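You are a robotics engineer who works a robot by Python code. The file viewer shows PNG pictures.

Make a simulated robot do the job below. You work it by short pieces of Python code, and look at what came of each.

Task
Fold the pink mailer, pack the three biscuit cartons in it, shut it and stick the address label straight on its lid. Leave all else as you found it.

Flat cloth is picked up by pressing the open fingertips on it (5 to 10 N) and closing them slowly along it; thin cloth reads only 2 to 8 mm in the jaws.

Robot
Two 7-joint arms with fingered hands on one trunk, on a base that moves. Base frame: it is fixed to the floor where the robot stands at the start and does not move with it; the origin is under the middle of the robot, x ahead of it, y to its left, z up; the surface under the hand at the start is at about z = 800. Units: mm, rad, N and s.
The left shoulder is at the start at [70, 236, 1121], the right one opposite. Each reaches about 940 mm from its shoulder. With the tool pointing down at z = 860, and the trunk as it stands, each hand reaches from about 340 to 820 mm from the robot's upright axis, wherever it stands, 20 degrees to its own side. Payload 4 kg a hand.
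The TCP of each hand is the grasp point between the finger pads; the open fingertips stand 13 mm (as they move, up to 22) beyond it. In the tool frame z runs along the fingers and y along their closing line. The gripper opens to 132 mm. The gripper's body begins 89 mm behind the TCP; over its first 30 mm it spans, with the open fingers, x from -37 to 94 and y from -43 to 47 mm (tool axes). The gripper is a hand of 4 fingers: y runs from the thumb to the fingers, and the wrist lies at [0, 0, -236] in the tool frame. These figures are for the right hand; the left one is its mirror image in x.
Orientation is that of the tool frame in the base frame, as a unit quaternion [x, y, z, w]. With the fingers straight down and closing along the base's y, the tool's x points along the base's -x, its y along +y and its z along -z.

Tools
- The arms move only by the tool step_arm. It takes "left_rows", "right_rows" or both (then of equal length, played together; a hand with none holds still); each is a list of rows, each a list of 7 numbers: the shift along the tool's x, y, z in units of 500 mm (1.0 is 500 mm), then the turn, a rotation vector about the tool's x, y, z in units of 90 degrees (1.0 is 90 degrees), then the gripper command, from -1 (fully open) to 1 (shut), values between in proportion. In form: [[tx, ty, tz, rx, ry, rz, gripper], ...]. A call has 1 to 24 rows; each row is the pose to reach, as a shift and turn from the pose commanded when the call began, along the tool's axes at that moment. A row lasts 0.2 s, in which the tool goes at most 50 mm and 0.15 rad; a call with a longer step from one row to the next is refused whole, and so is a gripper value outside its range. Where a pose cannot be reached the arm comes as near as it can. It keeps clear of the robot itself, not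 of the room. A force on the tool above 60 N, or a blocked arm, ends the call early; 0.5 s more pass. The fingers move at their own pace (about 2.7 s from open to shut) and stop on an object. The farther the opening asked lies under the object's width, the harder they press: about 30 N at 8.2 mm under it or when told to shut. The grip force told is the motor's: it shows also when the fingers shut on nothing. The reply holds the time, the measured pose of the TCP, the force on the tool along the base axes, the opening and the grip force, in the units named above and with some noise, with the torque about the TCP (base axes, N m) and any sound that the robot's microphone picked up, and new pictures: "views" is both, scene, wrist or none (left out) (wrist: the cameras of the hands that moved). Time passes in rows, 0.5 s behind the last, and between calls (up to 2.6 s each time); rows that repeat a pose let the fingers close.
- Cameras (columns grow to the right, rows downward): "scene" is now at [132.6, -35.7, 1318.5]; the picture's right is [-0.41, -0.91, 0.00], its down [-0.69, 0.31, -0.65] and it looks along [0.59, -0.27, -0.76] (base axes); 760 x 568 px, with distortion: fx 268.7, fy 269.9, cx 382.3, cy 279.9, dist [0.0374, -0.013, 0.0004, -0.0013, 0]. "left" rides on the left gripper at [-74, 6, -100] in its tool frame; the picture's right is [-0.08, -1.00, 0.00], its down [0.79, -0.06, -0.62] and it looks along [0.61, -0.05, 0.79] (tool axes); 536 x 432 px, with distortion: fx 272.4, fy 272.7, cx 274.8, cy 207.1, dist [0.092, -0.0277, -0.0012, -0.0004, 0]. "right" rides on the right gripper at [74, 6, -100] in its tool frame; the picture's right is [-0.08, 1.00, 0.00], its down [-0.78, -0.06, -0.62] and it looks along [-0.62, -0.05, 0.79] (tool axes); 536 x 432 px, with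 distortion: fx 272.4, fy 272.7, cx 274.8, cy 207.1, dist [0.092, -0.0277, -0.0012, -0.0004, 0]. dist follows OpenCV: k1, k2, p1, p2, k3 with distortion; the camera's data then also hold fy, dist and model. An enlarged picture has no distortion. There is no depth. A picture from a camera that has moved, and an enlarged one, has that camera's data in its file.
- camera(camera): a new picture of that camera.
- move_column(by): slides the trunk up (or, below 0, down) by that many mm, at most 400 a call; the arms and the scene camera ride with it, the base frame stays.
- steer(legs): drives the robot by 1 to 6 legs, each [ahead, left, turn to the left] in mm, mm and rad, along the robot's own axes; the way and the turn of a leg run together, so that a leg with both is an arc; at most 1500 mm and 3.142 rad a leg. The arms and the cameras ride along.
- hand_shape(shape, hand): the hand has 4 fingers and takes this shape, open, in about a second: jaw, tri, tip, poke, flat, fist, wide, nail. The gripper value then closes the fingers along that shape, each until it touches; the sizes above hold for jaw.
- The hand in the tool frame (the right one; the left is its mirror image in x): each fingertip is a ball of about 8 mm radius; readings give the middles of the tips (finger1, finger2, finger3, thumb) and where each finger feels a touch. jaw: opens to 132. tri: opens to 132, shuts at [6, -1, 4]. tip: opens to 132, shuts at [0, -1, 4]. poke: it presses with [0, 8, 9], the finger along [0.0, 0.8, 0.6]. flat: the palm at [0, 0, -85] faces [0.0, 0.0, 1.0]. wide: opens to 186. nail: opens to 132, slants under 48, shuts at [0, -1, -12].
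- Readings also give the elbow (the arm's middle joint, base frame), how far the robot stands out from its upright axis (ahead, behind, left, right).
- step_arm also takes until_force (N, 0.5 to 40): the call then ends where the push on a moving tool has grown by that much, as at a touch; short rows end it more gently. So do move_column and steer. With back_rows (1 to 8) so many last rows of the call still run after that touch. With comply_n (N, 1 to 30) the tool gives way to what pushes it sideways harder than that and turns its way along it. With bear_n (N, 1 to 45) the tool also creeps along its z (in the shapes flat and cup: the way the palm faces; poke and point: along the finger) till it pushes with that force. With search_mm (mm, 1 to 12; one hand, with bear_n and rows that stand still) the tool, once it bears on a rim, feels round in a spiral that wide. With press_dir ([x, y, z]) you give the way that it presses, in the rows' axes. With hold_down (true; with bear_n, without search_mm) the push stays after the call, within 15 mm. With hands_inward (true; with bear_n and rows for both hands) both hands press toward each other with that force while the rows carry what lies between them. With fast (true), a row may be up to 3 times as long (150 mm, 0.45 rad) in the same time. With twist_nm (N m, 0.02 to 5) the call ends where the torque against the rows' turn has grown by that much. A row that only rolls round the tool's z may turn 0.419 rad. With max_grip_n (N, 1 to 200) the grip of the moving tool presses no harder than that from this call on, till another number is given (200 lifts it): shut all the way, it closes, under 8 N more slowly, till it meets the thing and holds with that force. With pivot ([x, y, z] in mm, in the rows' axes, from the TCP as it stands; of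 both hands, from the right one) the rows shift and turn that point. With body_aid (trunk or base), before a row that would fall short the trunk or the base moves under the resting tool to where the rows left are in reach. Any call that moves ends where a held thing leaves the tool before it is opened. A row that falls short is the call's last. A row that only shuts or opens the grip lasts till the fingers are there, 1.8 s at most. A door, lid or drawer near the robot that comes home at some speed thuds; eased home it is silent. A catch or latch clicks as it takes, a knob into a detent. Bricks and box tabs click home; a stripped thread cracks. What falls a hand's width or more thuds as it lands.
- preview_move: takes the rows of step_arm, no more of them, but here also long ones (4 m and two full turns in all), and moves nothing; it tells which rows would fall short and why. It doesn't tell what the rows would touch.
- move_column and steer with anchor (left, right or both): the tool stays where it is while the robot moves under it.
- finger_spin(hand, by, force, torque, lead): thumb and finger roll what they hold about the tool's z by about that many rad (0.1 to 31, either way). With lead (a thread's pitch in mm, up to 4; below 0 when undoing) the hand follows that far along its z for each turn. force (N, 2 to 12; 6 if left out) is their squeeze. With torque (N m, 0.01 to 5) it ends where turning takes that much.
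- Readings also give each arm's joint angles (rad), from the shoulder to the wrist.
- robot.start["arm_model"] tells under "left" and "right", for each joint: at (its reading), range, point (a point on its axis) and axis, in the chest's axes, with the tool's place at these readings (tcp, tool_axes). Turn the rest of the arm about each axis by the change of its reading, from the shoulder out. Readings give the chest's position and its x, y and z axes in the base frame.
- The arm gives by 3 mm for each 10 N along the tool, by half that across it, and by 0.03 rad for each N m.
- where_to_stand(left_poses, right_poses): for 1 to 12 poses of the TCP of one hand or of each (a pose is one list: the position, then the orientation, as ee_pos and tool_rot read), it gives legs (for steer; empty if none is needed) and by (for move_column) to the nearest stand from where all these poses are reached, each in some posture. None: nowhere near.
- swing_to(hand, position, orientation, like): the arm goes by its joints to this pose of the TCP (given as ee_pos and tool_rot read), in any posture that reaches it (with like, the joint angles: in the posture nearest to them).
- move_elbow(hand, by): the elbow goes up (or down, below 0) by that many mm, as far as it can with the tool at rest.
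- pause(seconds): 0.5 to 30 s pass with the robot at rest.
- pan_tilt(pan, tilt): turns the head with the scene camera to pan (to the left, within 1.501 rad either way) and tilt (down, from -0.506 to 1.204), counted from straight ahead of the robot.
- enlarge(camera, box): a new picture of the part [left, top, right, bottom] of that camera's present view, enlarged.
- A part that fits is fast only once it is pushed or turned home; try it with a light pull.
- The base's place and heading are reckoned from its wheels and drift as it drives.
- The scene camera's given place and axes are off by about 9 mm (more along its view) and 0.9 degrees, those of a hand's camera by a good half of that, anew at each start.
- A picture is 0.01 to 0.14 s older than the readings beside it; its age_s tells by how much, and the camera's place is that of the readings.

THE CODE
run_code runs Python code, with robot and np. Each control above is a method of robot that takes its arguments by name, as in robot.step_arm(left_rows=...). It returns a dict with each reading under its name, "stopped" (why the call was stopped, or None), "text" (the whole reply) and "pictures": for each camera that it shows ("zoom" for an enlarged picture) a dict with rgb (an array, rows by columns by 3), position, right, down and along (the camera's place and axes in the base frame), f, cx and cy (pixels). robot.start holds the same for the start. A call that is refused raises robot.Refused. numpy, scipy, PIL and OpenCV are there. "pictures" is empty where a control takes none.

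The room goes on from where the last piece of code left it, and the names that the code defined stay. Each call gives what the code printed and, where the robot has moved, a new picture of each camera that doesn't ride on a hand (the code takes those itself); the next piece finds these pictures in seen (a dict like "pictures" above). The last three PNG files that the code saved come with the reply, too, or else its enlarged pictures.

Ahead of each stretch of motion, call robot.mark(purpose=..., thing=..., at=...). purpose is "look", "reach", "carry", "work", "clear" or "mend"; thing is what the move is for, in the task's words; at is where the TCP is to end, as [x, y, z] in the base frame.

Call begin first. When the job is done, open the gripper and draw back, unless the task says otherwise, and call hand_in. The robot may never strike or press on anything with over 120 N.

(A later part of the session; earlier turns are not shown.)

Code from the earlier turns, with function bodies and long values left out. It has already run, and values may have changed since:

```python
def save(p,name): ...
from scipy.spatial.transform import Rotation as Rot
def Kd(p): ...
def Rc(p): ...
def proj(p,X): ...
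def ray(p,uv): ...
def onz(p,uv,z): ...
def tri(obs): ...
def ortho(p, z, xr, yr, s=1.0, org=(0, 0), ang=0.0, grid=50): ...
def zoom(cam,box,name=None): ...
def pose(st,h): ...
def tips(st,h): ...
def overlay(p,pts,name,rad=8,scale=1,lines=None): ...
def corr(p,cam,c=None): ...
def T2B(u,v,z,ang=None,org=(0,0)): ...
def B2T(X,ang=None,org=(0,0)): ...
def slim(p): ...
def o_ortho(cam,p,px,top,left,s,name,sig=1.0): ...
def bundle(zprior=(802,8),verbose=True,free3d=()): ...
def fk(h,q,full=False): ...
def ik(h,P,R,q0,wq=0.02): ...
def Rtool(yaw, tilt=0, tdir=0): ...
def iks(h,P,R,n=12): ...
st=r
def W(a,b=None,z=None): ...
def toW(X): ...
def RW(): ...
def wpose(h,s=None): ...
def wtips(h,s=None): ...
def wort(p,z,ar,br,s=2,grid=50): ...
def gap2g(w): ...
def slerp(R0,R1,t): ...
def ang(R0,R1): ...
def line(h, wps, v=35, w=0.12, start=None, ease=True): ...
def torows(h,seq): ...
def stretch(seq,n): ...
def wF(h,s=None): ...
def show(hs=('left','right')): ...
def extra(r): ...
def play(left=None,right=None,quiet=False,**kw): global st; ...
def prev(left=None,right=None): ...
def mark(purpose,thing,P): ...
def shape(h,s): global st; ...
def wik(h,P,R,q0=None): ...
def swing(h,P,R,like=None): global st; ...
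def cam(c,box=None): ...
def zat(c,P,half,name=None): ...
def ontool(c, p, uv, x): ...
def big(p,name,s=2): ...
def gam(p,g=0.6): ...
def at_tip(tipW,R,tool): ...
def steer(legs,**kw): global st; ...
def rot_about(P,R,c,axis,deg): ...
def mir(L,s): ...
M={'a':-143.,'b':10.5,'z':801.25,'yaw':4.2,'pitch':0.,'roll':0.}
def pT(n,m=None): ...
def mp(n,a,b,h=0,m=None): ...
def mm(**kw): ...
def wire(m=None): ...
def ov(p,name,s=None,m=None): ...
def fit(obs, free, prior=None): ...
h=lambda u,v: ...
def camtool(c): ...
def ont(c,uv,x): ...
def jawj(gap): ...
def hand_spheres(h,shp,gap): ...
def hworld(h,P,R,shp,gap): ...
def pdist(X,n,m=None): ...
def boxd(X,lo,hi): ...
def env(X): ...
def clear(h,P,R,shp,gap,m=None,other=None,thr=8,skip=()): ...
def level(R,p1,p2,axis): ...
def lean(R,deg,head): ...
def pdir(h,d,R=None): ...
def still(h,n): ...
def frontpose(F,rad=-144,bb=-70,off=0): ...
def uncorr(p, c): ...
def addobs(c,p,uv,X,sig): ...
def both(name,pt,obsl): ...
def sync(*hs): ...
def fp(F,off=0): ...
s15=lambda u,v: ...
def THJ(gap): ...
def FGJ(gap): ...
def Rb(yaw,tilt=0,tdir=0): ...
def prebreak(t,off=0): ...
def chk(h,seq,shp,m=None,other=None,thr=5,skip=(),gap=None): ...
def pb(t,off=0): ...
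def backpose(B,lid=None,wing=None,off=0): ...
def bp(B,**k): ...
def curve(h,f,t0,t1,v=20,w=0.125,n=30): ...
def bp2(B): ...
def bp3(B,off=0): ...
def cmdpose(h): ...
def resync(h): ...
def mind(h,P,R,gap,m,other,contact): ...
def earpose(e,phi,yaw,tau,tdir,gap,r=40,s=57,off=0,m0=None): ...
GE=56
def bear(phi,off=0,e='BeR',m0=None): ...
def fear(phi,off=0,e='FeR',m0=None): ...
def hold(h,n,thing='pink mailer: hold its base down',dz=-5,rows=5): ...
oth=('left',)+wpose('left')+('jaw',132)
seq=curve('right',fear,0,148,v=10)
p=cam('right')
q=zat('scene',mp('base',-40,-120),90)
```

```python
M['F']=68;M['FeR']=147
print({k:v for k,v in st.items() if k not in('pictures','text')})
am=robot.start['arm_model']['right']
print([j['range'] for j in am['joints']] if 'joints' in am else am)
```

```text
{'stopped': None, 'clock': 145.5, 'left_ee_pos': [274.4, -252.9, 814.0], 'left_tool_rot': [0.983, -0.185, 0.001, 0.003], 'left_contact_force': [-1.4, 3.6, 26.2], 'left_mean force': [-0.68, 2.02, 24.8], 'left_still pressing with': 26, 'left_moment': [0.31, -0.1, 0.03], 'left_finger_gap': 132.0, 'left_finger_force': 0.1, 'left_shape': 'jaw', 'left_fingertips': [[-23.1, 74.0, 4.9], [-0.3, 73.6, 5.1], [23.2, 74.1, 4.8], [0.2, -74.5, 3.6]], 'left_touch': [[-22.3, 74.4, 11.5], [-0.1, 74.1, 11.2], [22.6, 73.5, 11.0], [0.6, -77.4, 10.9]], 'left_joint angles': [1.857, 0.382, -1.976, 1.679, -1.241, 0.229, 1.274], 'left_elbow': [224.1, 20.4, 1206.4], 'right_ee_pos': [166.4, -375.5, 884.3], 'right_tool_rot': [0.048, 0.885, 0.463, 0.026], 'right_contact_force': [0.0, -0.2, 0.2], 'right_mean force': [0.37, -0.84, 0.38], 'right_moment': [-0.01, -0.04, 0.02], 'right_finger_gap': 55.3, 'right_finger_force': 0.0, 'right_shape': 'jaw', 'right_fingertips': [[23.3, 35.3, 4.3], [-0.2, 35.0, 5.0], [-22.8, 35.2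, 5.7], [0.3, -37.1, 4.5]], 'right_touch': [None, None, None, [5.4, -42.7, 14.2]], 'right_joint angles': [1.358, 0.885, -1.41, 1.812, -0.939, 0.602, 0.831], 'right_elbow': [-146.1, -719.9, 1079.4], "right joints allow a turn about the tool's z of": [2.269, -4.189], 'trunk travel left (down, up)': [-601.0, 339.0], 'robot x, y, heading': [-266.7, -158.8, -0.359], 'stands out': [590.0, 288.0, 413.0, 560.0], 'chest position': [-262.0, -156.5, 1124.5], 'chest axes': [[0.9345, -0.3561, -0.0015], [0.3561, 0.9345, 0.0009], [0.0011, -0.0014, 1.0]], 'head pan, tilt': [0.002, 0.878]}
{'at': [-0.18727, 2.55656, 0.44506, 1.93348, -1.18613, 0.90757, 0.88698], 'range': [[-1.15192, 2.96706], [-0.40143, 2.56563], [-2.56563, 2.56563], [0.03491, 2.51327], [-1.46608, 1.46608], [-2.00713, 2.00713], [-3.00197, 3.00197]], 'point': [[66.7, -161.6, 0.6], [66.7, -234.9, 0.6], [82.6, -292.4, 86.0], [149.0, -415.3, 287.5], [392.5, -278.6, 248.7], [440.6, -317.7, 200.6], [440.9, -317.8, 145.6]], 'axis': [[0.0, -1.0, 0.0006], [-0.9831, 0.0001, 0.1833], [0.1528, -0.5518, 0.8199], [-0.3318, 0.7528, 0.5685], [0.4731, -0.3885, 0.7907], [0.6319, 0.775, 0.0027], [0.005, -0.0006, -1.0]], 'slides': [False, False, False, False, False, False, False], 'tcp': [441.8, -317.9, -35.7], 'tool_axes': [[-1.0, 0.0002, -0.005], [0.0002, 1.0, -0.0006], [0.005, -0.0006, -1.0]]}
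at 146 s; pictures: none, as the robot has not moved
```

```python
def sik(h,P,R,stand,q0=None,dz=0,wq=0.02):
    a,b,hd=stand; C=Rot.from_euler('z',-hd,degrees=True).as_matrix(); c=np.array([a,b,1124.5+dz])+C.T@np.array([5,0,0])
    q0=np.array(st[h+'_joint angles']) if q0 is None else np.array(q0)
    q,e,mg,el=ik(h,C@(np.array(P,float)-c),C@R,q0,wq); return q,e,mg,c+C.T@el
MF=mm(a=-52,b=-206,yaw=-90,F=90,B=90,FeR=90,BeR=90)
def rollpose(th,m0,side='R',zt=42,al=-10,o=90):
    # th: angle of the inner wall against the outer wall (0..180); thumb on the outer wall's outside, fingers on the inner wall's outside
    sb=-1 if side=='R' else 1
    m=dict(m0); m['o'+side]=o; s_=min(90,max(th-25,th/2)); m['s'+side]=s_; m['i'+side]=th-s_
    T=mp('o'+side,al,sb*(122.5+zt),-9.5,m)
    r=np.interp(th,[50,120,150,180],[55,55,48,75-zt])
    Fp=mp('i'+side,al,sb*(205+r),-9.5,m)
    d=Fp-T; gap=np.linalg.norm(d)-18; hd=m['yaw']-sb*90
    u=np.array([np.cos(np.radians(hd)),np.sin(np.radians(hd)),0]); tau=np.degrees(np.arctan2(d[2],d@u))
    R=Rtool(hd,tau,hd); return at_tip(T,R,THJ(max(gap,0))),R,gap2g(gap),m,gap,tau
for stand in [(-700,-5,0),(-700,-100,0),(-700,-205,0),(-620,-100,0),(-620,-205,0),(-650,-150,-15)]:
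    print(stand); q=None
    for th in (52,90,135,180):
        P_,R_,g_,m_,gap,tau=rollpose(th,MF); q,e,mg,el=sik('right',P_,R_,stand,q); print('  R',th,round(gap),round(tau),q.round(2),round(e,1),round(mg,2),el.round(0))
    P_=mp('F',-78.5-35,40,0,MF)
    for yw in (90,-90):
        q,e,mg,el=sik('left',P_,Rtool(yw),stand); print('  L',yw,q.round(2),round(e,1),round(mg,2),el.round(0))
```

```text
(-700, -5, 0)
  R 52 77 58 [ 0.1  0.5 -0.2  2.5 -0.4 -1.4  1. ] 0.0 0.05 [-579. -399.  819.]
  R 90 67 33 [ 0.3  0.2 -0.3  2.2  0.4 -2.   0.1] 0.0 0.05 [-493. -315.  813.]
  R 135 42 3 [ 0.3 -0.  -0.1  2.1  0.  -2.   0.1] 36.3 0.0 [-494. -229.  803.]
  R 180 8 0 [ 0.2 -0.  -0.1  2.1  0.  -2.   0.1] 41.7 0.0 [-511. -229.  797.]
  L 90 [ 1.9 -0.4 -2.6  0.7 -0.7  0.9 -1.7] 16.8 0.0 [-320.   80. 1186.]
  L -90 [ 1.9 -0.4 -2.6  0.7 -0.7  0.9  1.5] 16.8 0.0 [-320.   80. 1186.]
(-700, -100, 0)
  R 52 77 58 [ 0.6  0.7 -1.   2.4 -0.2 -1.6  1.3] 0.0 0.13 [-446. -525.  897.]
  R 90 67 33 [ 0.5  0.2 -0.6  2.2  0.3 -2.   0.4] 0.0 0.03 [-454. -393.  829.]
  R 135 42 3 [ 0.3 -0.1 -0.3  2.   0.  -2.   0.3] 35.3 0.0 [-479. -295.  812.]
  R 180 8 0 [ 0.3 -0.1 -0.3  2.   0.  -2.   0.3] 40.8 0.0 [-496. -295.  805.]
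  L 90 [ 1.8 -0.4 -2.6  0.5 -1.   1.  -2.1] 2.5 0.0 [-311.   -5. 1161.]
  L -90 [ 1.8 -0.4 -2.6  0.5 -1.   1.   1.1] 2.5 0.0 [-311.   -5. 1161.]
(-700, -205, 0)
  R 52 77 58 [ 0.9  0.4 -1.3  2.2 -0.1 -1.8  1.4] 0.0 0.22 [-366. -544.  920.]
  R 90 67 33 [ 0.6  0.1 -0.9  2.   0.3 -2.   0.6] 0.0 0.03 [-409. -450.  854.]
  R 135 42 3 [ 0.5 -0.2 -0.4  1.8  0.  -2.   0.5] 32.6 0.0 [-452. -355.  837.]
  R 180 8 0 [ 0.4 -0.2 -0.4  1.8  0.  -2.   0.5] 38.4 0.0 [-467. -354.  828.]
  L 90 [ 1.9 -0.1 -2.4  0.8 -1.1  0.8 -2.2] 0.0 0.16 [-291.  -18. 1200.]
  L -90 [ 1.8 -0.1 -2.4  0.8 -1.1  0.8  0.9] 0.0 0.21 [-290.  -19. 1194.]
(-620, -100, 0)
  R 52 77 58 [ 0.1 -0.  -0.3  2.5 -1.5 -1.9  1.7] 10.3 0.0 [-496. -320.  781.]
  R 90 67 33 [ 0.2  0.2 -0.6  2.4  0.  -2.   0.6] 4.3 0.0 [-438. -394.  799.]
  R 135 42 3 [ 0.1 -0.  -0.3  2.3  0.  -2.   0.3] 39.2 0.0 [-479. -317.  784.]
  R 180 8 0 [ 0.1 -0.  -0.3  2.3  0.  -2.   0.3] 43.8 0.0 [-497. -316.  781.]
  L 90 [ 1.9 -0.1 -2.2  1.1 -1.1  0.6 -1.9] 0.0 0.28 [-220.   70. 1224.]
  L -90 [ 1.9 -0.1 -2.2  1.1 -1.1  0.6  1.2] 0.0 0.29 [-219.   71. 1220.]
(-620, -205, 0)
  R 52 77 58 [ 0.9  0.4 -1.4  2.4 -0.2 -2.   1.6] 0.0 0.01 [-290. -532.  910.]
  R 90 67 33 [ 0.5  0.1 -0.9  2.3  0.  -2.   0.9] 7.7 0.0 [-378. -464.  822.]
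  R 135 42 3 [ 0.2 -0.1 -0.6  2.1  0.  -2.   0.6] 37.7 0.0 [-441. -383.  798.]
  R 180 8 0 [ 0.2 -0.1 -0.6  2.1  0.  -2.   0.6] 42.2 0.0 [-458. -382.  793.]
  L 90 [ 1.9  0.2 -2.2  1.4 -1.1  0.5 -1.9] 0.0 0.36 [-219.   59. 1238.]
  L -90 [ 1.9  0.2 -2.2  1.3 -1.1  0.5  1.2] 0.0 0.33 [-218.   61. 1234.]
(-650, -150, -15)
  R 52 77 58 [ 0.8  0.3 -1.3  2.2 -0.2 -1.7  1.4] 0.0 0.27 [-410. -535.  904.]
  R 90 67 33 [ 0.6  0.  -1.   2.   0.3 -2.   0.5] 0.0 0.04 [-431. -431.  849.]
  R 135 42 3 [ 0.4 -0.3 -0.6  1.8  0.  -2.   0.4] 33.0 0.0 [-465. -328.  832.]
  R 180 8 0 [ 0.3 -0.3 -0.6  1.9  0.  -2.   0.4] 38.9 0.0 [-480. -327.  824.]
  L 90 [ 2.   0.4 -2.2  1.4 -1.1  0.4 -1.9] 0.0 0.32 [-190.   85. 1236.]
  L -90 [ 2.   0.4 -2.2  1.4 -1.2  0.4  1.3] 0.0 0.3 [-189.   87. 1233.]
at 146 s; pictures: none, as the robot has not moved
```

```python
for stand,dz in [((-700,-5,0),0),((-700,-100,0),0),((-700,-205,0),0),((-620,-100,0),0),((-620,-205,0),0),((-700,-205,0),100),((-620,-150,0),100)]:
    print(stand,dz); q=[2,.3,-2.1,1.8,-1.1,.3,2.5]
    for th in (180,135,110,90,70,52):
        P_,R_,g_,m_,gap,tau=rollpose(th,MF); q,e,mg,el=sik('right',P_,R_,stand,q,dz,wq=0.1); print('  R',th,round(gap),round(tau),q.round(2),round(e,1),round(mg,2),el.round(0))
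```

```text
(-700, -5, 0) 0
  R 180 8 0 [ 2.   0.6 -2.1  1.8 -1.2  0.3  2.8] 0.0 0.25 [-346. -407. 1244.]
  R 135 42 3 [ 2.   0.6 -2.1  1.8 -1.2  0.2  2.7] 0.0 0.26 [-345. -408. 1240.]
  R 110 58 18 [ 2.   0.7 -2.   2.  -1.2 -0.1  2.9] 0.0 0.15 [-364. -442. 1230.]
  R 90 67 33 [ 2.   0.8 -2.   2.2 -1.2 -0.4  3. ] 0.0 0.04 [-374. -461. 1216.]
  R 70 73 46 [ 1.6  0.9 -1.6  2.4 -1.5 -0.8  3. ] 1.1 0.0 [-379. -484. 1121.]
  R 52 77 58 [ 1.4  0.9 -1.5  2.4 -1.5 -1.1  3. ] 2.5 0.0 [-392. -493. 1084.]
(-700, -100, 0) 0
  R 180 8 0 [ 2.   0.4 -2.   1.7 -1.2  0.3  2.9] 0.0 0.09 [-315. -430. 1245.]
  R 135 42 3 [ 2.   0.4 -2.   1.7 -1.2  0.3  2.9] 0.0 0.1 [-314. -430. 1242.]
  R 110 58 18 [ 1.8  0.5 -1.8  1.9 -1.4 -0.1  3. ] 0.0 0.0 [-313. -466. 1198.]
  R 90 67 33 [ 1.6  0.6 -1.6  2.1 -1.5 -0.5  3. ] 7.5 0.0 [-321. -498. 1147.]
  R 70 73 46 [ 1.5  0.7 -1.5  2.2 -1.5 -0.8  3. ] 12.8 0.0 [-335. -523. 1105.]
  R 52 77 58 [ 1.3  0.7 -1.5  2.4 -1.5 -1.2  3. ] 14.4 0.0 [-348. -531. 1059.]
(-700, -205, 0) 0
  R 180 8 0 [ 1.9  0.1 -2.   1.5 -1.2  0.4  3. ] 0.0 0.0 [-297. -444. 1235.]
  R 135 42 3 [ 1.9  0.1 -2.   1.5 -1.2  0.3  3. ] 0.0 0.01 [-297. -444. 1234.]
  R 110 58 18 [ 1.7  0.2 -1.6  1.7 -1.5 -0.1  3. ] 5.0 0.0 [-285. -479. 1173.]
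  R 90 67 33 [ 1.6  0.3 -1.6  1.9 -1.5 -0.5  3. ] 15.4 0.0 [-287. -511. 1146.]
  R 70 73 46 [ 1.5  0.4 -1.5  2.1 -1.5 -0.8  3. ] 21.9 0.0 [-296. -541. 1095.]
  R 52 77 58 [ 1.3  0.4 -1.5  2.2 -1.5 -1.3  3. ] 23.7 0.0 [-310. -551. 1036.]
(-620, -100, 0) 0
  R 180 8 0 [ 1.8  0.5 -1.7  2.  -1.5  0.2  3. ] 5.0 0.0 [-234. -475. 1181.]
  R 135 42 3 [ 1.8  0.5 -1.7  2.  -1.5  0.1  3. ] 4.2 0.0 [-234. -475. 1182.]
  R 110 58 18 [ 1.7  0.6 -1.6  2.1 -1.5 -0.1  3. ] 14.1 0.0 [-248. -508. 1162.]
  R 90 67 33 [ 1.6  0.7 -1.5  2.4 -1.5 -0.5  3. ] 21.4 0.0 [-268. -543. 1124.]
  R 70 73 46 [ 1.4  0.8 -1.4  2.5 -1.5 -0.9  3. ] 25.4 0.0 [-290. -564. 1074.]
  R 52 77 58 [ 0.1 -0.  -0.3  2.5 -1.5 -1.9  1.7] 10.3 0.0 [-496. -320.  781.]
(-620, -205, 0) 0
  R 180 8 0 [ 1.7  0.2 -1.7  1.7 -1.5  0.2  3. ] 11.5 0.0 [-206. -478. 1180.]
  R 135 42 3 [ 1.7  0.2 -1.7  1.7 -1.5  0.2  3. ] 10.7 0.0 [-206. -479. 1180.]
  R 110 58 18 [ 1.7  0.3 -1.6  1.9 -1.5 -0.1  3. ] 22.0 0.0 [-209. -511. 1164.]
  R 90 67 33 [ 1.6  0.4 -1.5  2.1 -1.5 -0.5  3. ] 30.9 0.0 [-218. -553. 1121.]
  R 70 73 46 [ 1.3  0.5 -1.4  2.3 -1.5 -0.9  3. ] 35.5 0.0 [-239. -583. 1051.]
  R 52 77 58 [ 0.7  0.3 -1.2  2.4 -0.5 -2.   1.7] 0.0 0.0 [-321. -518.  872.]
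(-700, -205, 0) 100
  R 180 8 0 [ 1.7  0.1 -1.9  1.4 -1.2  0.1  2.9] 0.0 0.07 [-281. -441. 1252.]
  R 135 42 3 [ 1.7  0.1 -1.9  1.4 -1.2  0.1  2.9] 0.0 0.09 [-280. -442. 1248.]
  R 110 58 18 [ 1.5  0.2 -1.7  1.6 -1.4 -0.4  3. ] 0.0 0.0 [-282. -472. 1199.]
  R 90 67 33 [ 1.3  0.3 -1.6  1.8 -1.5 -0.8  3. ] 7.5 0.0 [-293. -498. 1149.]
  R 70 73 46 [ 1.2  0.3 -1.5  1.9 -1.5 -1.2  3. ] 11.5 0.0 [-312. -515. 1100.]
  R 52 77 58 [ 0.9  0.4 -1.5  2.  -0.7 -1.6  2.1] 0.0 0.35 [-360. -543. 1027.]
(-620, -150, 0) 100
  R 180 8 0 [ 1.5  0.4 -1.6  1.8 -1.5 -0.1  3. ] 3.4 0.0 [-214. -476. 1189.]
  R 135 42 3 [ 1.5  0.3 -1.6  1.8 -1.5 -0.2  3. ] 2.7 0.0 [-213. -476. 1190.]
  R 110 58 18 [ 1.4  0.5 -1.6  2.  -1.5 -0.5  3. ] 11.9 0.0 [-228. -508. 1163.]
  R 90 67 33 [ 1.2  0.5 -1.5  2.2 -1.5 -0.8  3. ] 17.7 0.0 [-252. -535. 1119.]
  R 70 73 46 [ 0.4  0.5 -1.   2.3 -0.6 -1.7  1.7] 0.0 0.22 [-402. -519.  938.]
  R 52 77 58 [ 0.9  0.6 -1.6  2.3 -0.7 -1.8  2.2] 0.0 0.2 [-310. -539. 1022.]
at 146 s; pictures: none, as the robot has not moved
```

```python
qL=st['left_joint angles']
for yw in (0,180):
  for tilt in (30,45,60,75,85):
    R_=Rtool(yw,tilt,-90); P_=np.array([-159,120,850.])
    for stand in [(-700,-5,0)]:
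        best=[]
        for q0 in (qL,[1.3,1,-1.4,2,-.5,.3,2.5],[1.3,1,-1.4,2,-.5,.3,-0.5],[0.5,.8,-0.6,2,0,-1,1]):
            q,e,mg,el=sik('left',P_,R_,stand,q0,wq=0.05)
            if e<2 and not any(np.abs(q-b).max()<0.3 for b in best): best.append(q); print(yw,tilt,q.round(2),round(mg,2),el.round(0),'cam z',(R_@[-74,6,-100])[2].round())
print('right, present place')
MP=mm(F=90,B=90,FeR=90,BeR=90); q=st['right_joint angles']
for th in (52,90,135,180):
    P_,R_,g_,m_,gap,tau=rollpose(th,MP); q,e,mg,el=sik('right',P_,R_,(-700,-5,0),q); print('  R',th,round(gap),round(tau),q.round(2),round(e,1),round(mg,2),el.round(0))
```

```text
0 30 [ 1.6  0.8 -1.7  1.8 -1.1  0.3  2.6] 0.4 [-374.  469. 1142.] cam z 124.0
0 45 [ 1.4  1.  -1.5  1.7 -1.   0.4  2.5] 0.49 [-406.  497. 1090.] cam z 123.0
0 60 [ 1.1  1.  -1.2  1.7 -0.9  0.6  2.3] 0.58 [-432.  507. 1042.] cam z 114.0
0 75 [ 0.9  1.  -1.   1.6 -0.8  0.8  2.2] 0.63 [-450.  501.  995.] cam z 97.0
0 85 [ 0.7  0.9 -0.9  1.5 -0.8  0.9  2.1] 0.64 [-457.  489.  965.] cam z 82.0
180 30 [ 1.7  0.8 -1.8  1.8 -1.   0.4 -0.5] 0.47 [-374.  468. 1159.] cam z 50.0
180 45 [ 1.5  1.  -1.6  1.8 -0.9  0.5 -0.7] 0.59 [-405.  499. 1109.] cam z 18.0
180 60 [ 1.3  1.  -1.5  1.7 -0.7  0.6 -0.7] 0.73 [-430.  512. 1067.] cam z -14.0
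180 75 [ 1.1  1.  -1.4  1.6 -0.6  0.8 -0.8] 0.91 [-445.  512. 1030.] cam z -46.0
180 85 [ 0.9  1.  -1.3  1.5 -0.4  1.  -0.8] 0.98 [-451.  506. 1005.] cam z -65.0
right, present place
  R 52 77 58 [ 1.3  1.  -1.4  1.8 -0.8  0.6  0.9] 0.0 0.68 [-427. -520. 1075.]
  R 90 67 33 [ 1.7  0.8 -1.7  1.8 -1.   0.3  1.1] 0.0 0.49 [-368. -470. 1158.]
  R 135 42 3 [ 2.   0.4 -2.1  1.8 -1.1  0.4  1.4] 0.0 0.36 [-320. -341. 1254.]
  R 180 8 0 [ 2.   0.4 -2.1  1.8 -1.1  0.4  1.4] 0.0 0.35 [-321. -336. 1261.]
at 146 s; pictures: none, as the robot has not moved
```

```python
M['F']=69;M['FeR']=82
GO=110
def opose(o,off=0,al=-55,m0=None,side='R',r=56):
    s=1 if side=='R' else -1
    m=dict(m0 or M); m['o'+side]=o
    c=mp('o'+side,al,-s*(122.5+r),-9.5-off,m); hd=s*np.interp(o,[0,95],[76,85]); R=Rb(hd,np.interp(o,[0,30,95],[84,68,48]),hd)
    return at_tip(c,R,THJ(GO)),R,gap2g(GO)
q=st['right_joint angles']
for o in (0,10,20,30,45,60,75,95):
    P_,R_,g_=opose(o); q,e,mg,el=wik('right',P_,R_,q)
    print(o,P_.round(0),mind('right',P_,R_,GO,mm(oR=o),oth,'oR'),clear('right',P_,R_,'jaw',GO,mm(oR=o),oth,thr=10),q.round(2),round(mg,2),el.round(0))
```

```text
0 [-214. -169.  857.] (-1.0, 'sR:th0') {'oR:th0': -1.4, 'oR:th1': -0.9, 'oR:thtip': 0.2, 'sR:th0': -1.0, 'sR:th1': -0.6, 'sR:thtip': 8.4, 'iR:palm': 9.5, 'iR:th0': 4.8, 'iR:th1': 2.0} [ 0.3  1.2 -0.8  1.9 -0.3  0.7  0.9] 0.62 [-564. -558. 1009.]
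10 [-213. -164.  866.] (0.5, 'sR:th0') {'oR:th0': 0.1, 'oR:th1': 0.8, 'oR:thtip': 0.3, 'sR:th0': 0.5, 'sR:th1': 1.2, 'sR:thtip': 8.7, 'iR:th0': 6.3, 'iR:th1': 4.0} [ 0.3  1.2 -0.7  1.9 -0.5  0.6  0.9] 0.58 [-561. -558. 1010.]
20 [-211. -157.  875.] (2.0, 'sR:th0') {'oR:th0': 1.6, 'oR:th1': 2.6, 'oR:thtip': 0.3, 'sR:th0': 2.0, 'sR:th1': 3.0, 'sR:thtip': 8.9, 'iR:th0': 7.7, 'iR:th1': 6.2} [ 0.5  1.2 -0.7  2.  -0.5  0.6  0.9] 0.54 [-550. -560. 1022.]
30 [-210. -149.  883.] (3.5, 'sR:th0') {'oR:th0': 2.7, 'oR:th1': 4.4, 'oR:thtip': 0.2, 'sR:th0': 3.5, 'sR:th1': 4.8, 'sR:thtip': 9.2, 'iR:th0': 9.3, 'iR:th1': 8.3} [ 0.7  1.3 -0.9  2.  -0.6  0.5  1. ] 0.5 [-534. -560. 1038.]
45 [-210. -137.  894.] (6.9, 'sR:th0') {'oR:th0': 4.4, 'oR:th1': 8.4, 'oR:thtip': 0.2, 'sR:th0': 6.9, 'sR:th1': 8.8, 'sR:thtip': 9.9} [ 0.9  1.2 -1.   2.  -0.7  0.5  1. ] 0.48 [-515. -557. 1053.]
60 [-210. -122.  903.] (10.0, 'sR:th0') {'oR:th0': 5.9, 'oR:thtip': 0.3} [ 1.1  1.2 -1.1  2.  -0.8  0.4  1.1] 0.46 [-492. -551. 1067.]
75 [-210. -105.  908.] (11.5, 'FeR:thtip') {'oR:th0': 7.2, 'oR:thtip': 0.3} [ 1.3  1.1 -1.3  2.1 -0.8  0.4  1.1] 0.45 [-466. -541. 1083.]
95 [-211.  -80.  909.] (-7.6, 'FeR:thtip') {'FeR:th0': 0.1, 'FeR:thtip': -7.6, 'oR:th0': 8.7, 'oR:thtip': 0.3} [ 1.4  1.1 -1.4  2.1 -0.9  0.3  1.2] 0.45 [-430. -522. 1106.]
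at 146 s; pictures: none, as the robot has not moved
```

```python
def opose(o,off=0,al=-55,m0=None,side='R'):
    s=1 if side=='R' else -1
    m=dict(m0 or M); m['o'+side]=o; r=np.interp(o,[0,40],[49,56])
    c=mp('o'+side,al,-s*(122.5+r),-9.5-off,m); hd=s*np.interp(o,[0,95],[74,85]); R=Rb(hd,np.interp(o,[0,30,95],[86,70,48]),hd)
    return at_tip(c,R,THJ(GO)),R,gap2g(GO)
def thp(c,hd,tau,gap,tdir=None):
    R=Rb(hd,tau,hd if tdir is None else tdir); return at_tip(c,R,THJ(gap)),R,gap2g(gap)
m72=mm(F=71)
for ph in (148,110,80,60): 
    P_,R_,g_=fear(ph,m0=m72); print(ph,(P_+R_@THJ(GE)).round(0))
wp=[fear(ph,m0=m72) for ph in (140,125,110,95,80,70)]
wp+=[thp((-232,-152,856),70,56,66),thp((-258,-158,840),68,62,85),thp((-264,-162,812),70,74,GO),thp((-258,-165,786),73,86,GO),opose(0,7,al=-75),opose(0,6)]
seq=line('right',wp,v=24)
print(len(seq))
for i,(p_,r_,g_) in enumerate(seq):
    print(i,(p_+r_@THJ((1-g_)*66)).round(0),clear('right',p_,r_,'jaw',(1-g_)*66,M,oth,thr=8))
prev(right=seq)
```

```text
148 [-215.  -70.  852.]
110 [-197. -102.  858.]
80 [-199. -132.  857.]
60 [-209. -150.  854.]
15
0 [-205.  -82.  855.] {'FeR:th0': 7.6, 'FeR:th1': -7.9, 'FeR:th2': 5.0}
1 [-200.  -94.  857.] {'FeR:th0': -3.8, 'FeR:th1': -10.7}
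2 [-197. -105.  858.] {'FeR:th0': -8.4, 'FeR:th1': 1.0, 'FeR:thtip': 1.5}
3 [-197. -118.  858.] {'FeR:th0': -2.0, 'FeR:thtip': -7.0}
4 [-200. -132.  857.] {'FeR:thtip': 2.2}
5 [-211. -144.  856.] {}
6 [-233. -152.  856.] {}
7 [-255. -157.  842.] {}
8 [-261. -161.  827.] {}
9 [-264. -162.  813.] {}
10 [-261. -163.  800.] {}
11 [-259. -165.  789.] {}
12 [-246. -165.  785.] {'oR:thtip': 7.5}
13 [-230. -165.  785.] {'oR:th0': 6.1, 'oR:th1': 4.1, 'oR:thtip': 7.0, 'sR:th1': 4.6}
14 [-215. -165.  786.] {'oR:th0': 5.3, 'oR:th1': 3.4, 'oR:thtip': 6.2, 'sR:th0': 7.3, 'sR:th1': 3.8, 'iR:palm': 5.7, 'iR:th1': 7.1}
every row is in reach
right fingertips at the last pose, as now bent (base frame): [[117.0, -461.0, 885.0], [135.0, -475.0, 885.0], [153.0, -489.0, 885.0], [131.0, -481.0, 813.0]]
at 146 s; pictures: scene
```

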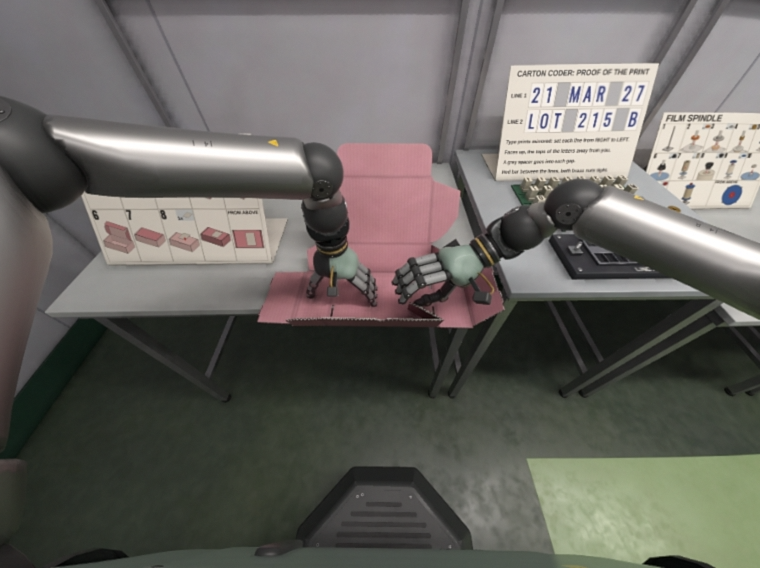

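```python
mark('reach','pink mailer: right side wall',seq[-1][0])
play(right=seq)
p=cam('right'); ov(p,'ovr.png')
q=zat('scene',mp('base',-40,-140),90); ov(q,'ovz.png')
```

```text
>> left_still pressing with: 26 | left_touch: [[-23.8, 74.3, 10.9], [-0.1, 74.3, 10.6], [23.2, 74.2, 10.6], [0.1, -75.7, 10.2]] | right joints allow a turn about the tool's z of: [1.92, -4.014]
right P [-214.6 -163.3  851.6] err [-0.2  1.   0.7] rerr 0.4 F [-0.7  0.6  0.1] gap 109.3 gf 0.1 q [0.881, 1.319, -1.531, 1.916, 0.143, 0.702, 1.035]
    tips [[-234.5, -148.2, 914.0], [-211.7, -154.8, 913.5], [-189.6, -161.1, 914.1], [-214.1, -163.1, 786.5]]
at 149 s; pictures: scene, ovr.png, ovz.png
```

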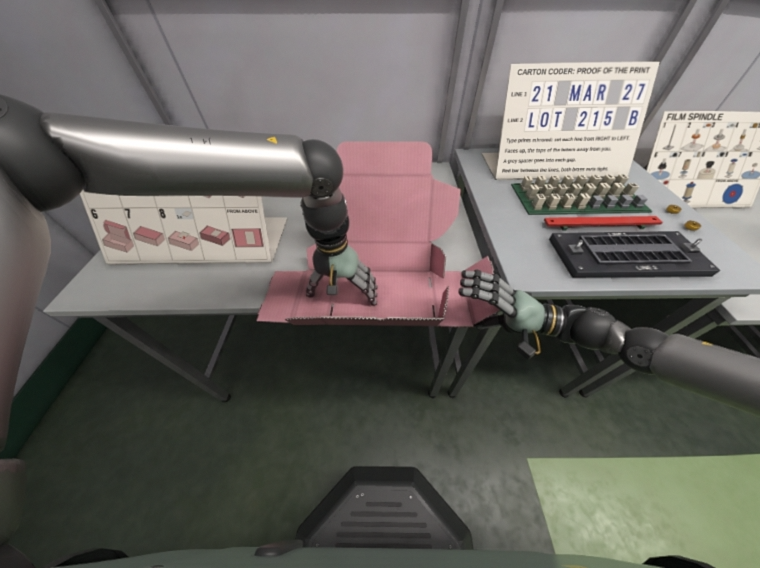

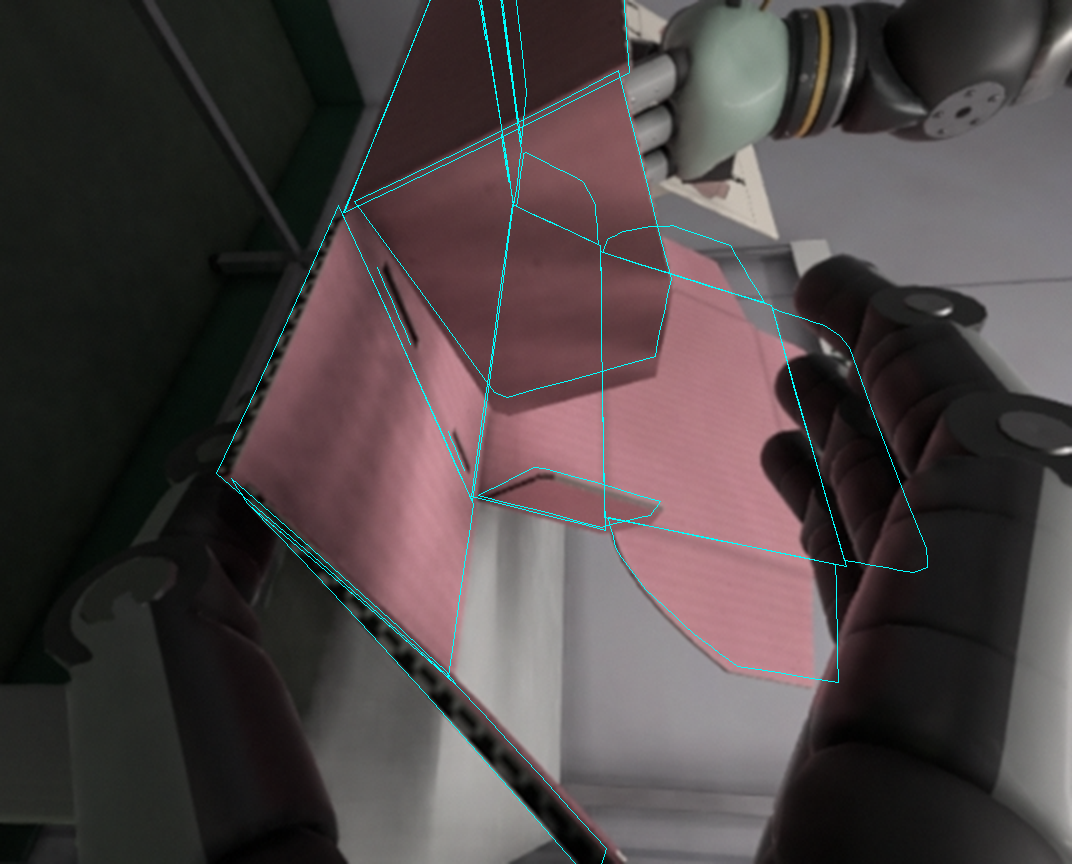

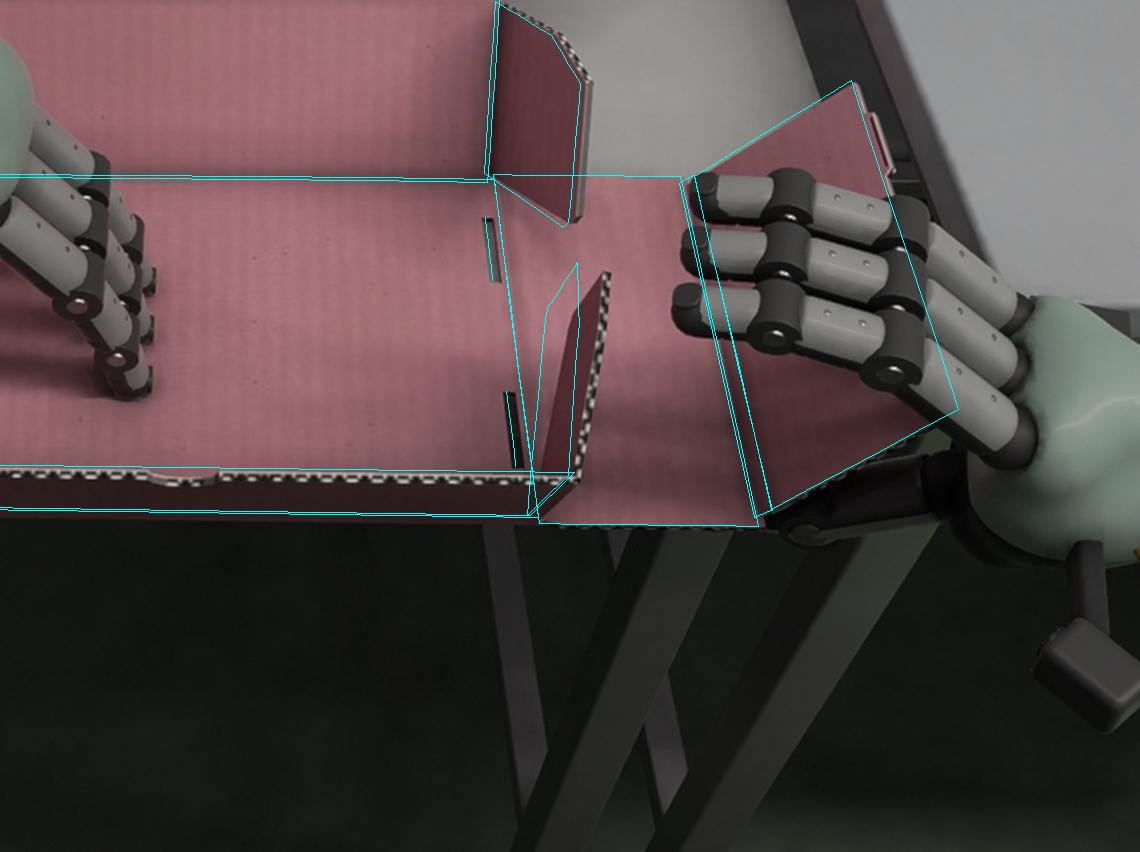

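```python
M.update(F=68,FeR=78,b=M['b']-1.2)
seq=curve('right',opose,0,45,v=9)
print(len(seq))
mark('work','pink mailer: crease the right side wall up',opose(95)[0])
play(right=seq)
p=cam('right'); ov(p,'ovr.png',m=mm(oR=45))
q=zat('scene',mp('base',-20,-100),110); ov(q,'ovz.png',m=mm(oR=45))
```

```text
8
  >> left_still pressing with: 26 | left_touch: [[-22.3, 74.9, 11.3], [-0.4, 73.7, 10.6], [23.3, 74.6, 11.5], [-0.3, -75.8, 10.5]] | right_touch: [-, -, -, [0.9, -56.2, 6.2]] | right joints allow a turn about the tool's z of: [1.92, -4.014]
right P [-208.4 -139.6  892.9] err [ 1.6  0.3 -1.8] rerr 0.4 F [-0.4 -0.8 -3.3] gap 109.4 gf 0.0 q [1.203, 1.316, -1.417, 2.066, -0.476, 0.475, 1.086]
    tips [[-225.6, -104.4, 947.5], [-202.3, -109.2, 947.2], [-179.6, -113.4, 947.9], [-212.6, -162.5, 834.2]]
at 151 s; pictures: scene, ovr.png, ovz.png
```

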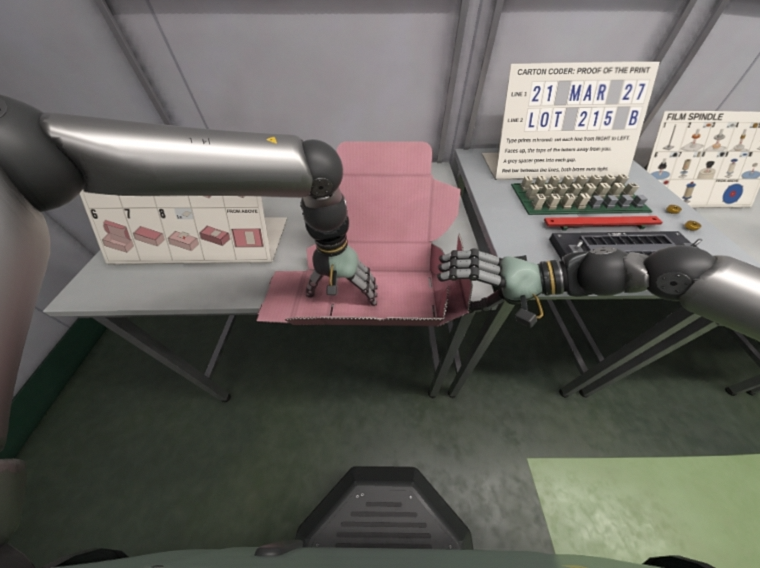

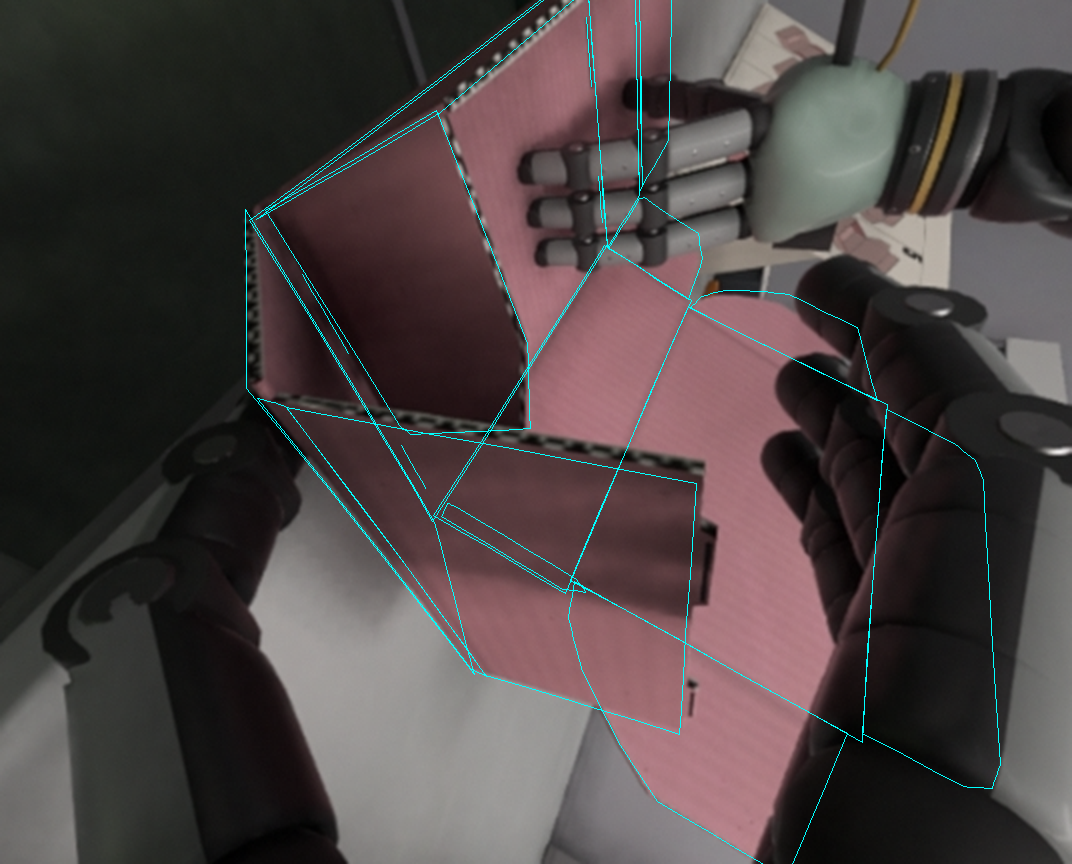

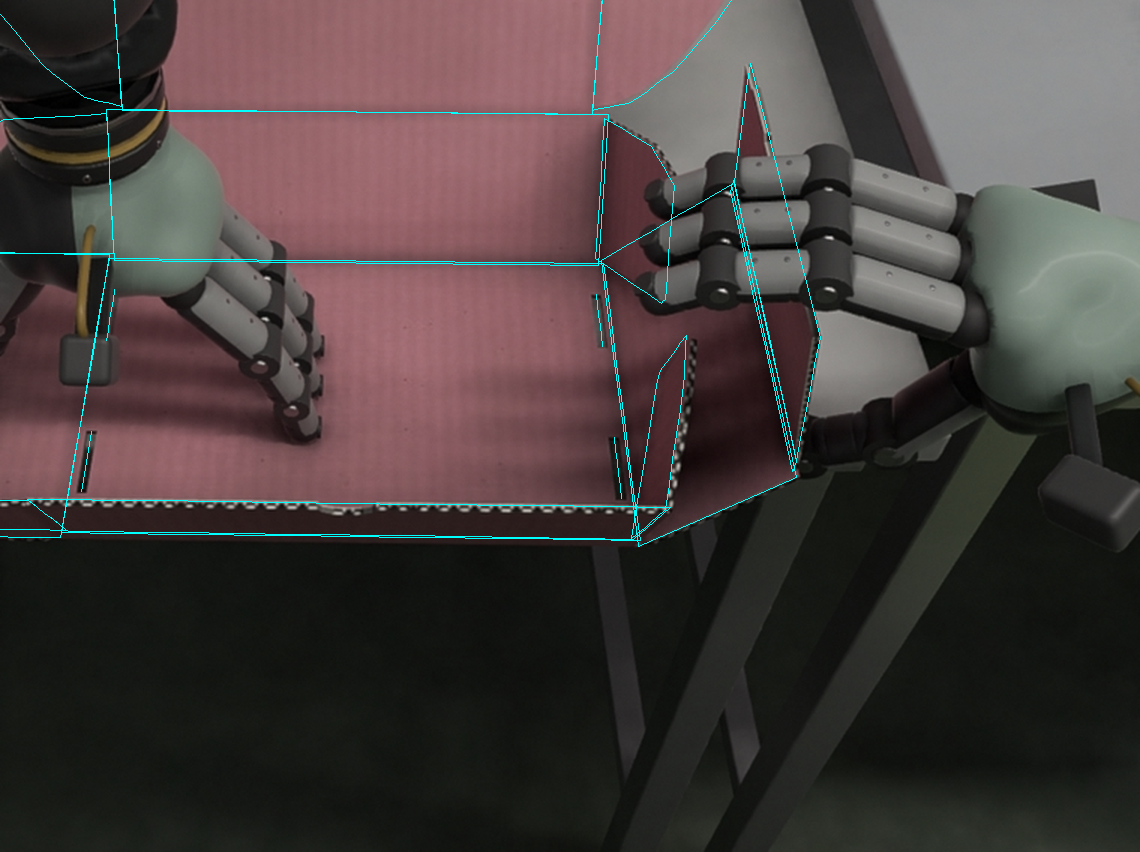

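```python
seq=curve('right',opose,45,94,v=9)
play(right=seq+[seq[-1]]*2)
p=cam('right'); ov(p,'ovr.png',m=mm(oR=92,FeR=90,BeR=90))
q=zat('scene',mp('base',-20,-100,30),110); ov(q,'ovz.png',m=mm(oR=92,FeR=90,BeR=90))
```

```text
>> left_mean force: [-0.11, 2.85, 25.3] | left_still pressing with: 26 | left_touch: [[-22.9, 73.2, 11.3], [-0.5, 74.6, 11.1], [22.9, 73.7, 11.8], [-0.4, -77.2, 10.3]] | right_mean force: [-1.27, -3.42, -1.47] | right_touch: [-, -, -, [1.3, -59.1, 9.1]] | right joints allow a turn about the tool's z of: [1.745, -4.189]
right P [-209.6  -83.9  907.6] err [ 1.  -1.3 -1.4] rerr 0.3 F [-0.2 -3.3 -1.2] gap 109.1 gf 0.1 q [1.428, 1.061, -1.379, 2.072, -0.888, 0.319, 1.22]
    tips [[-228.8, -36.3, 951.0], [-205.2, -38.8, 950.6], [-182.2, -40.5, 951.3], [-213.4, -124.7, 858.1]]
at 154 s; pictures: scene, ovr.png, ovz.png
```

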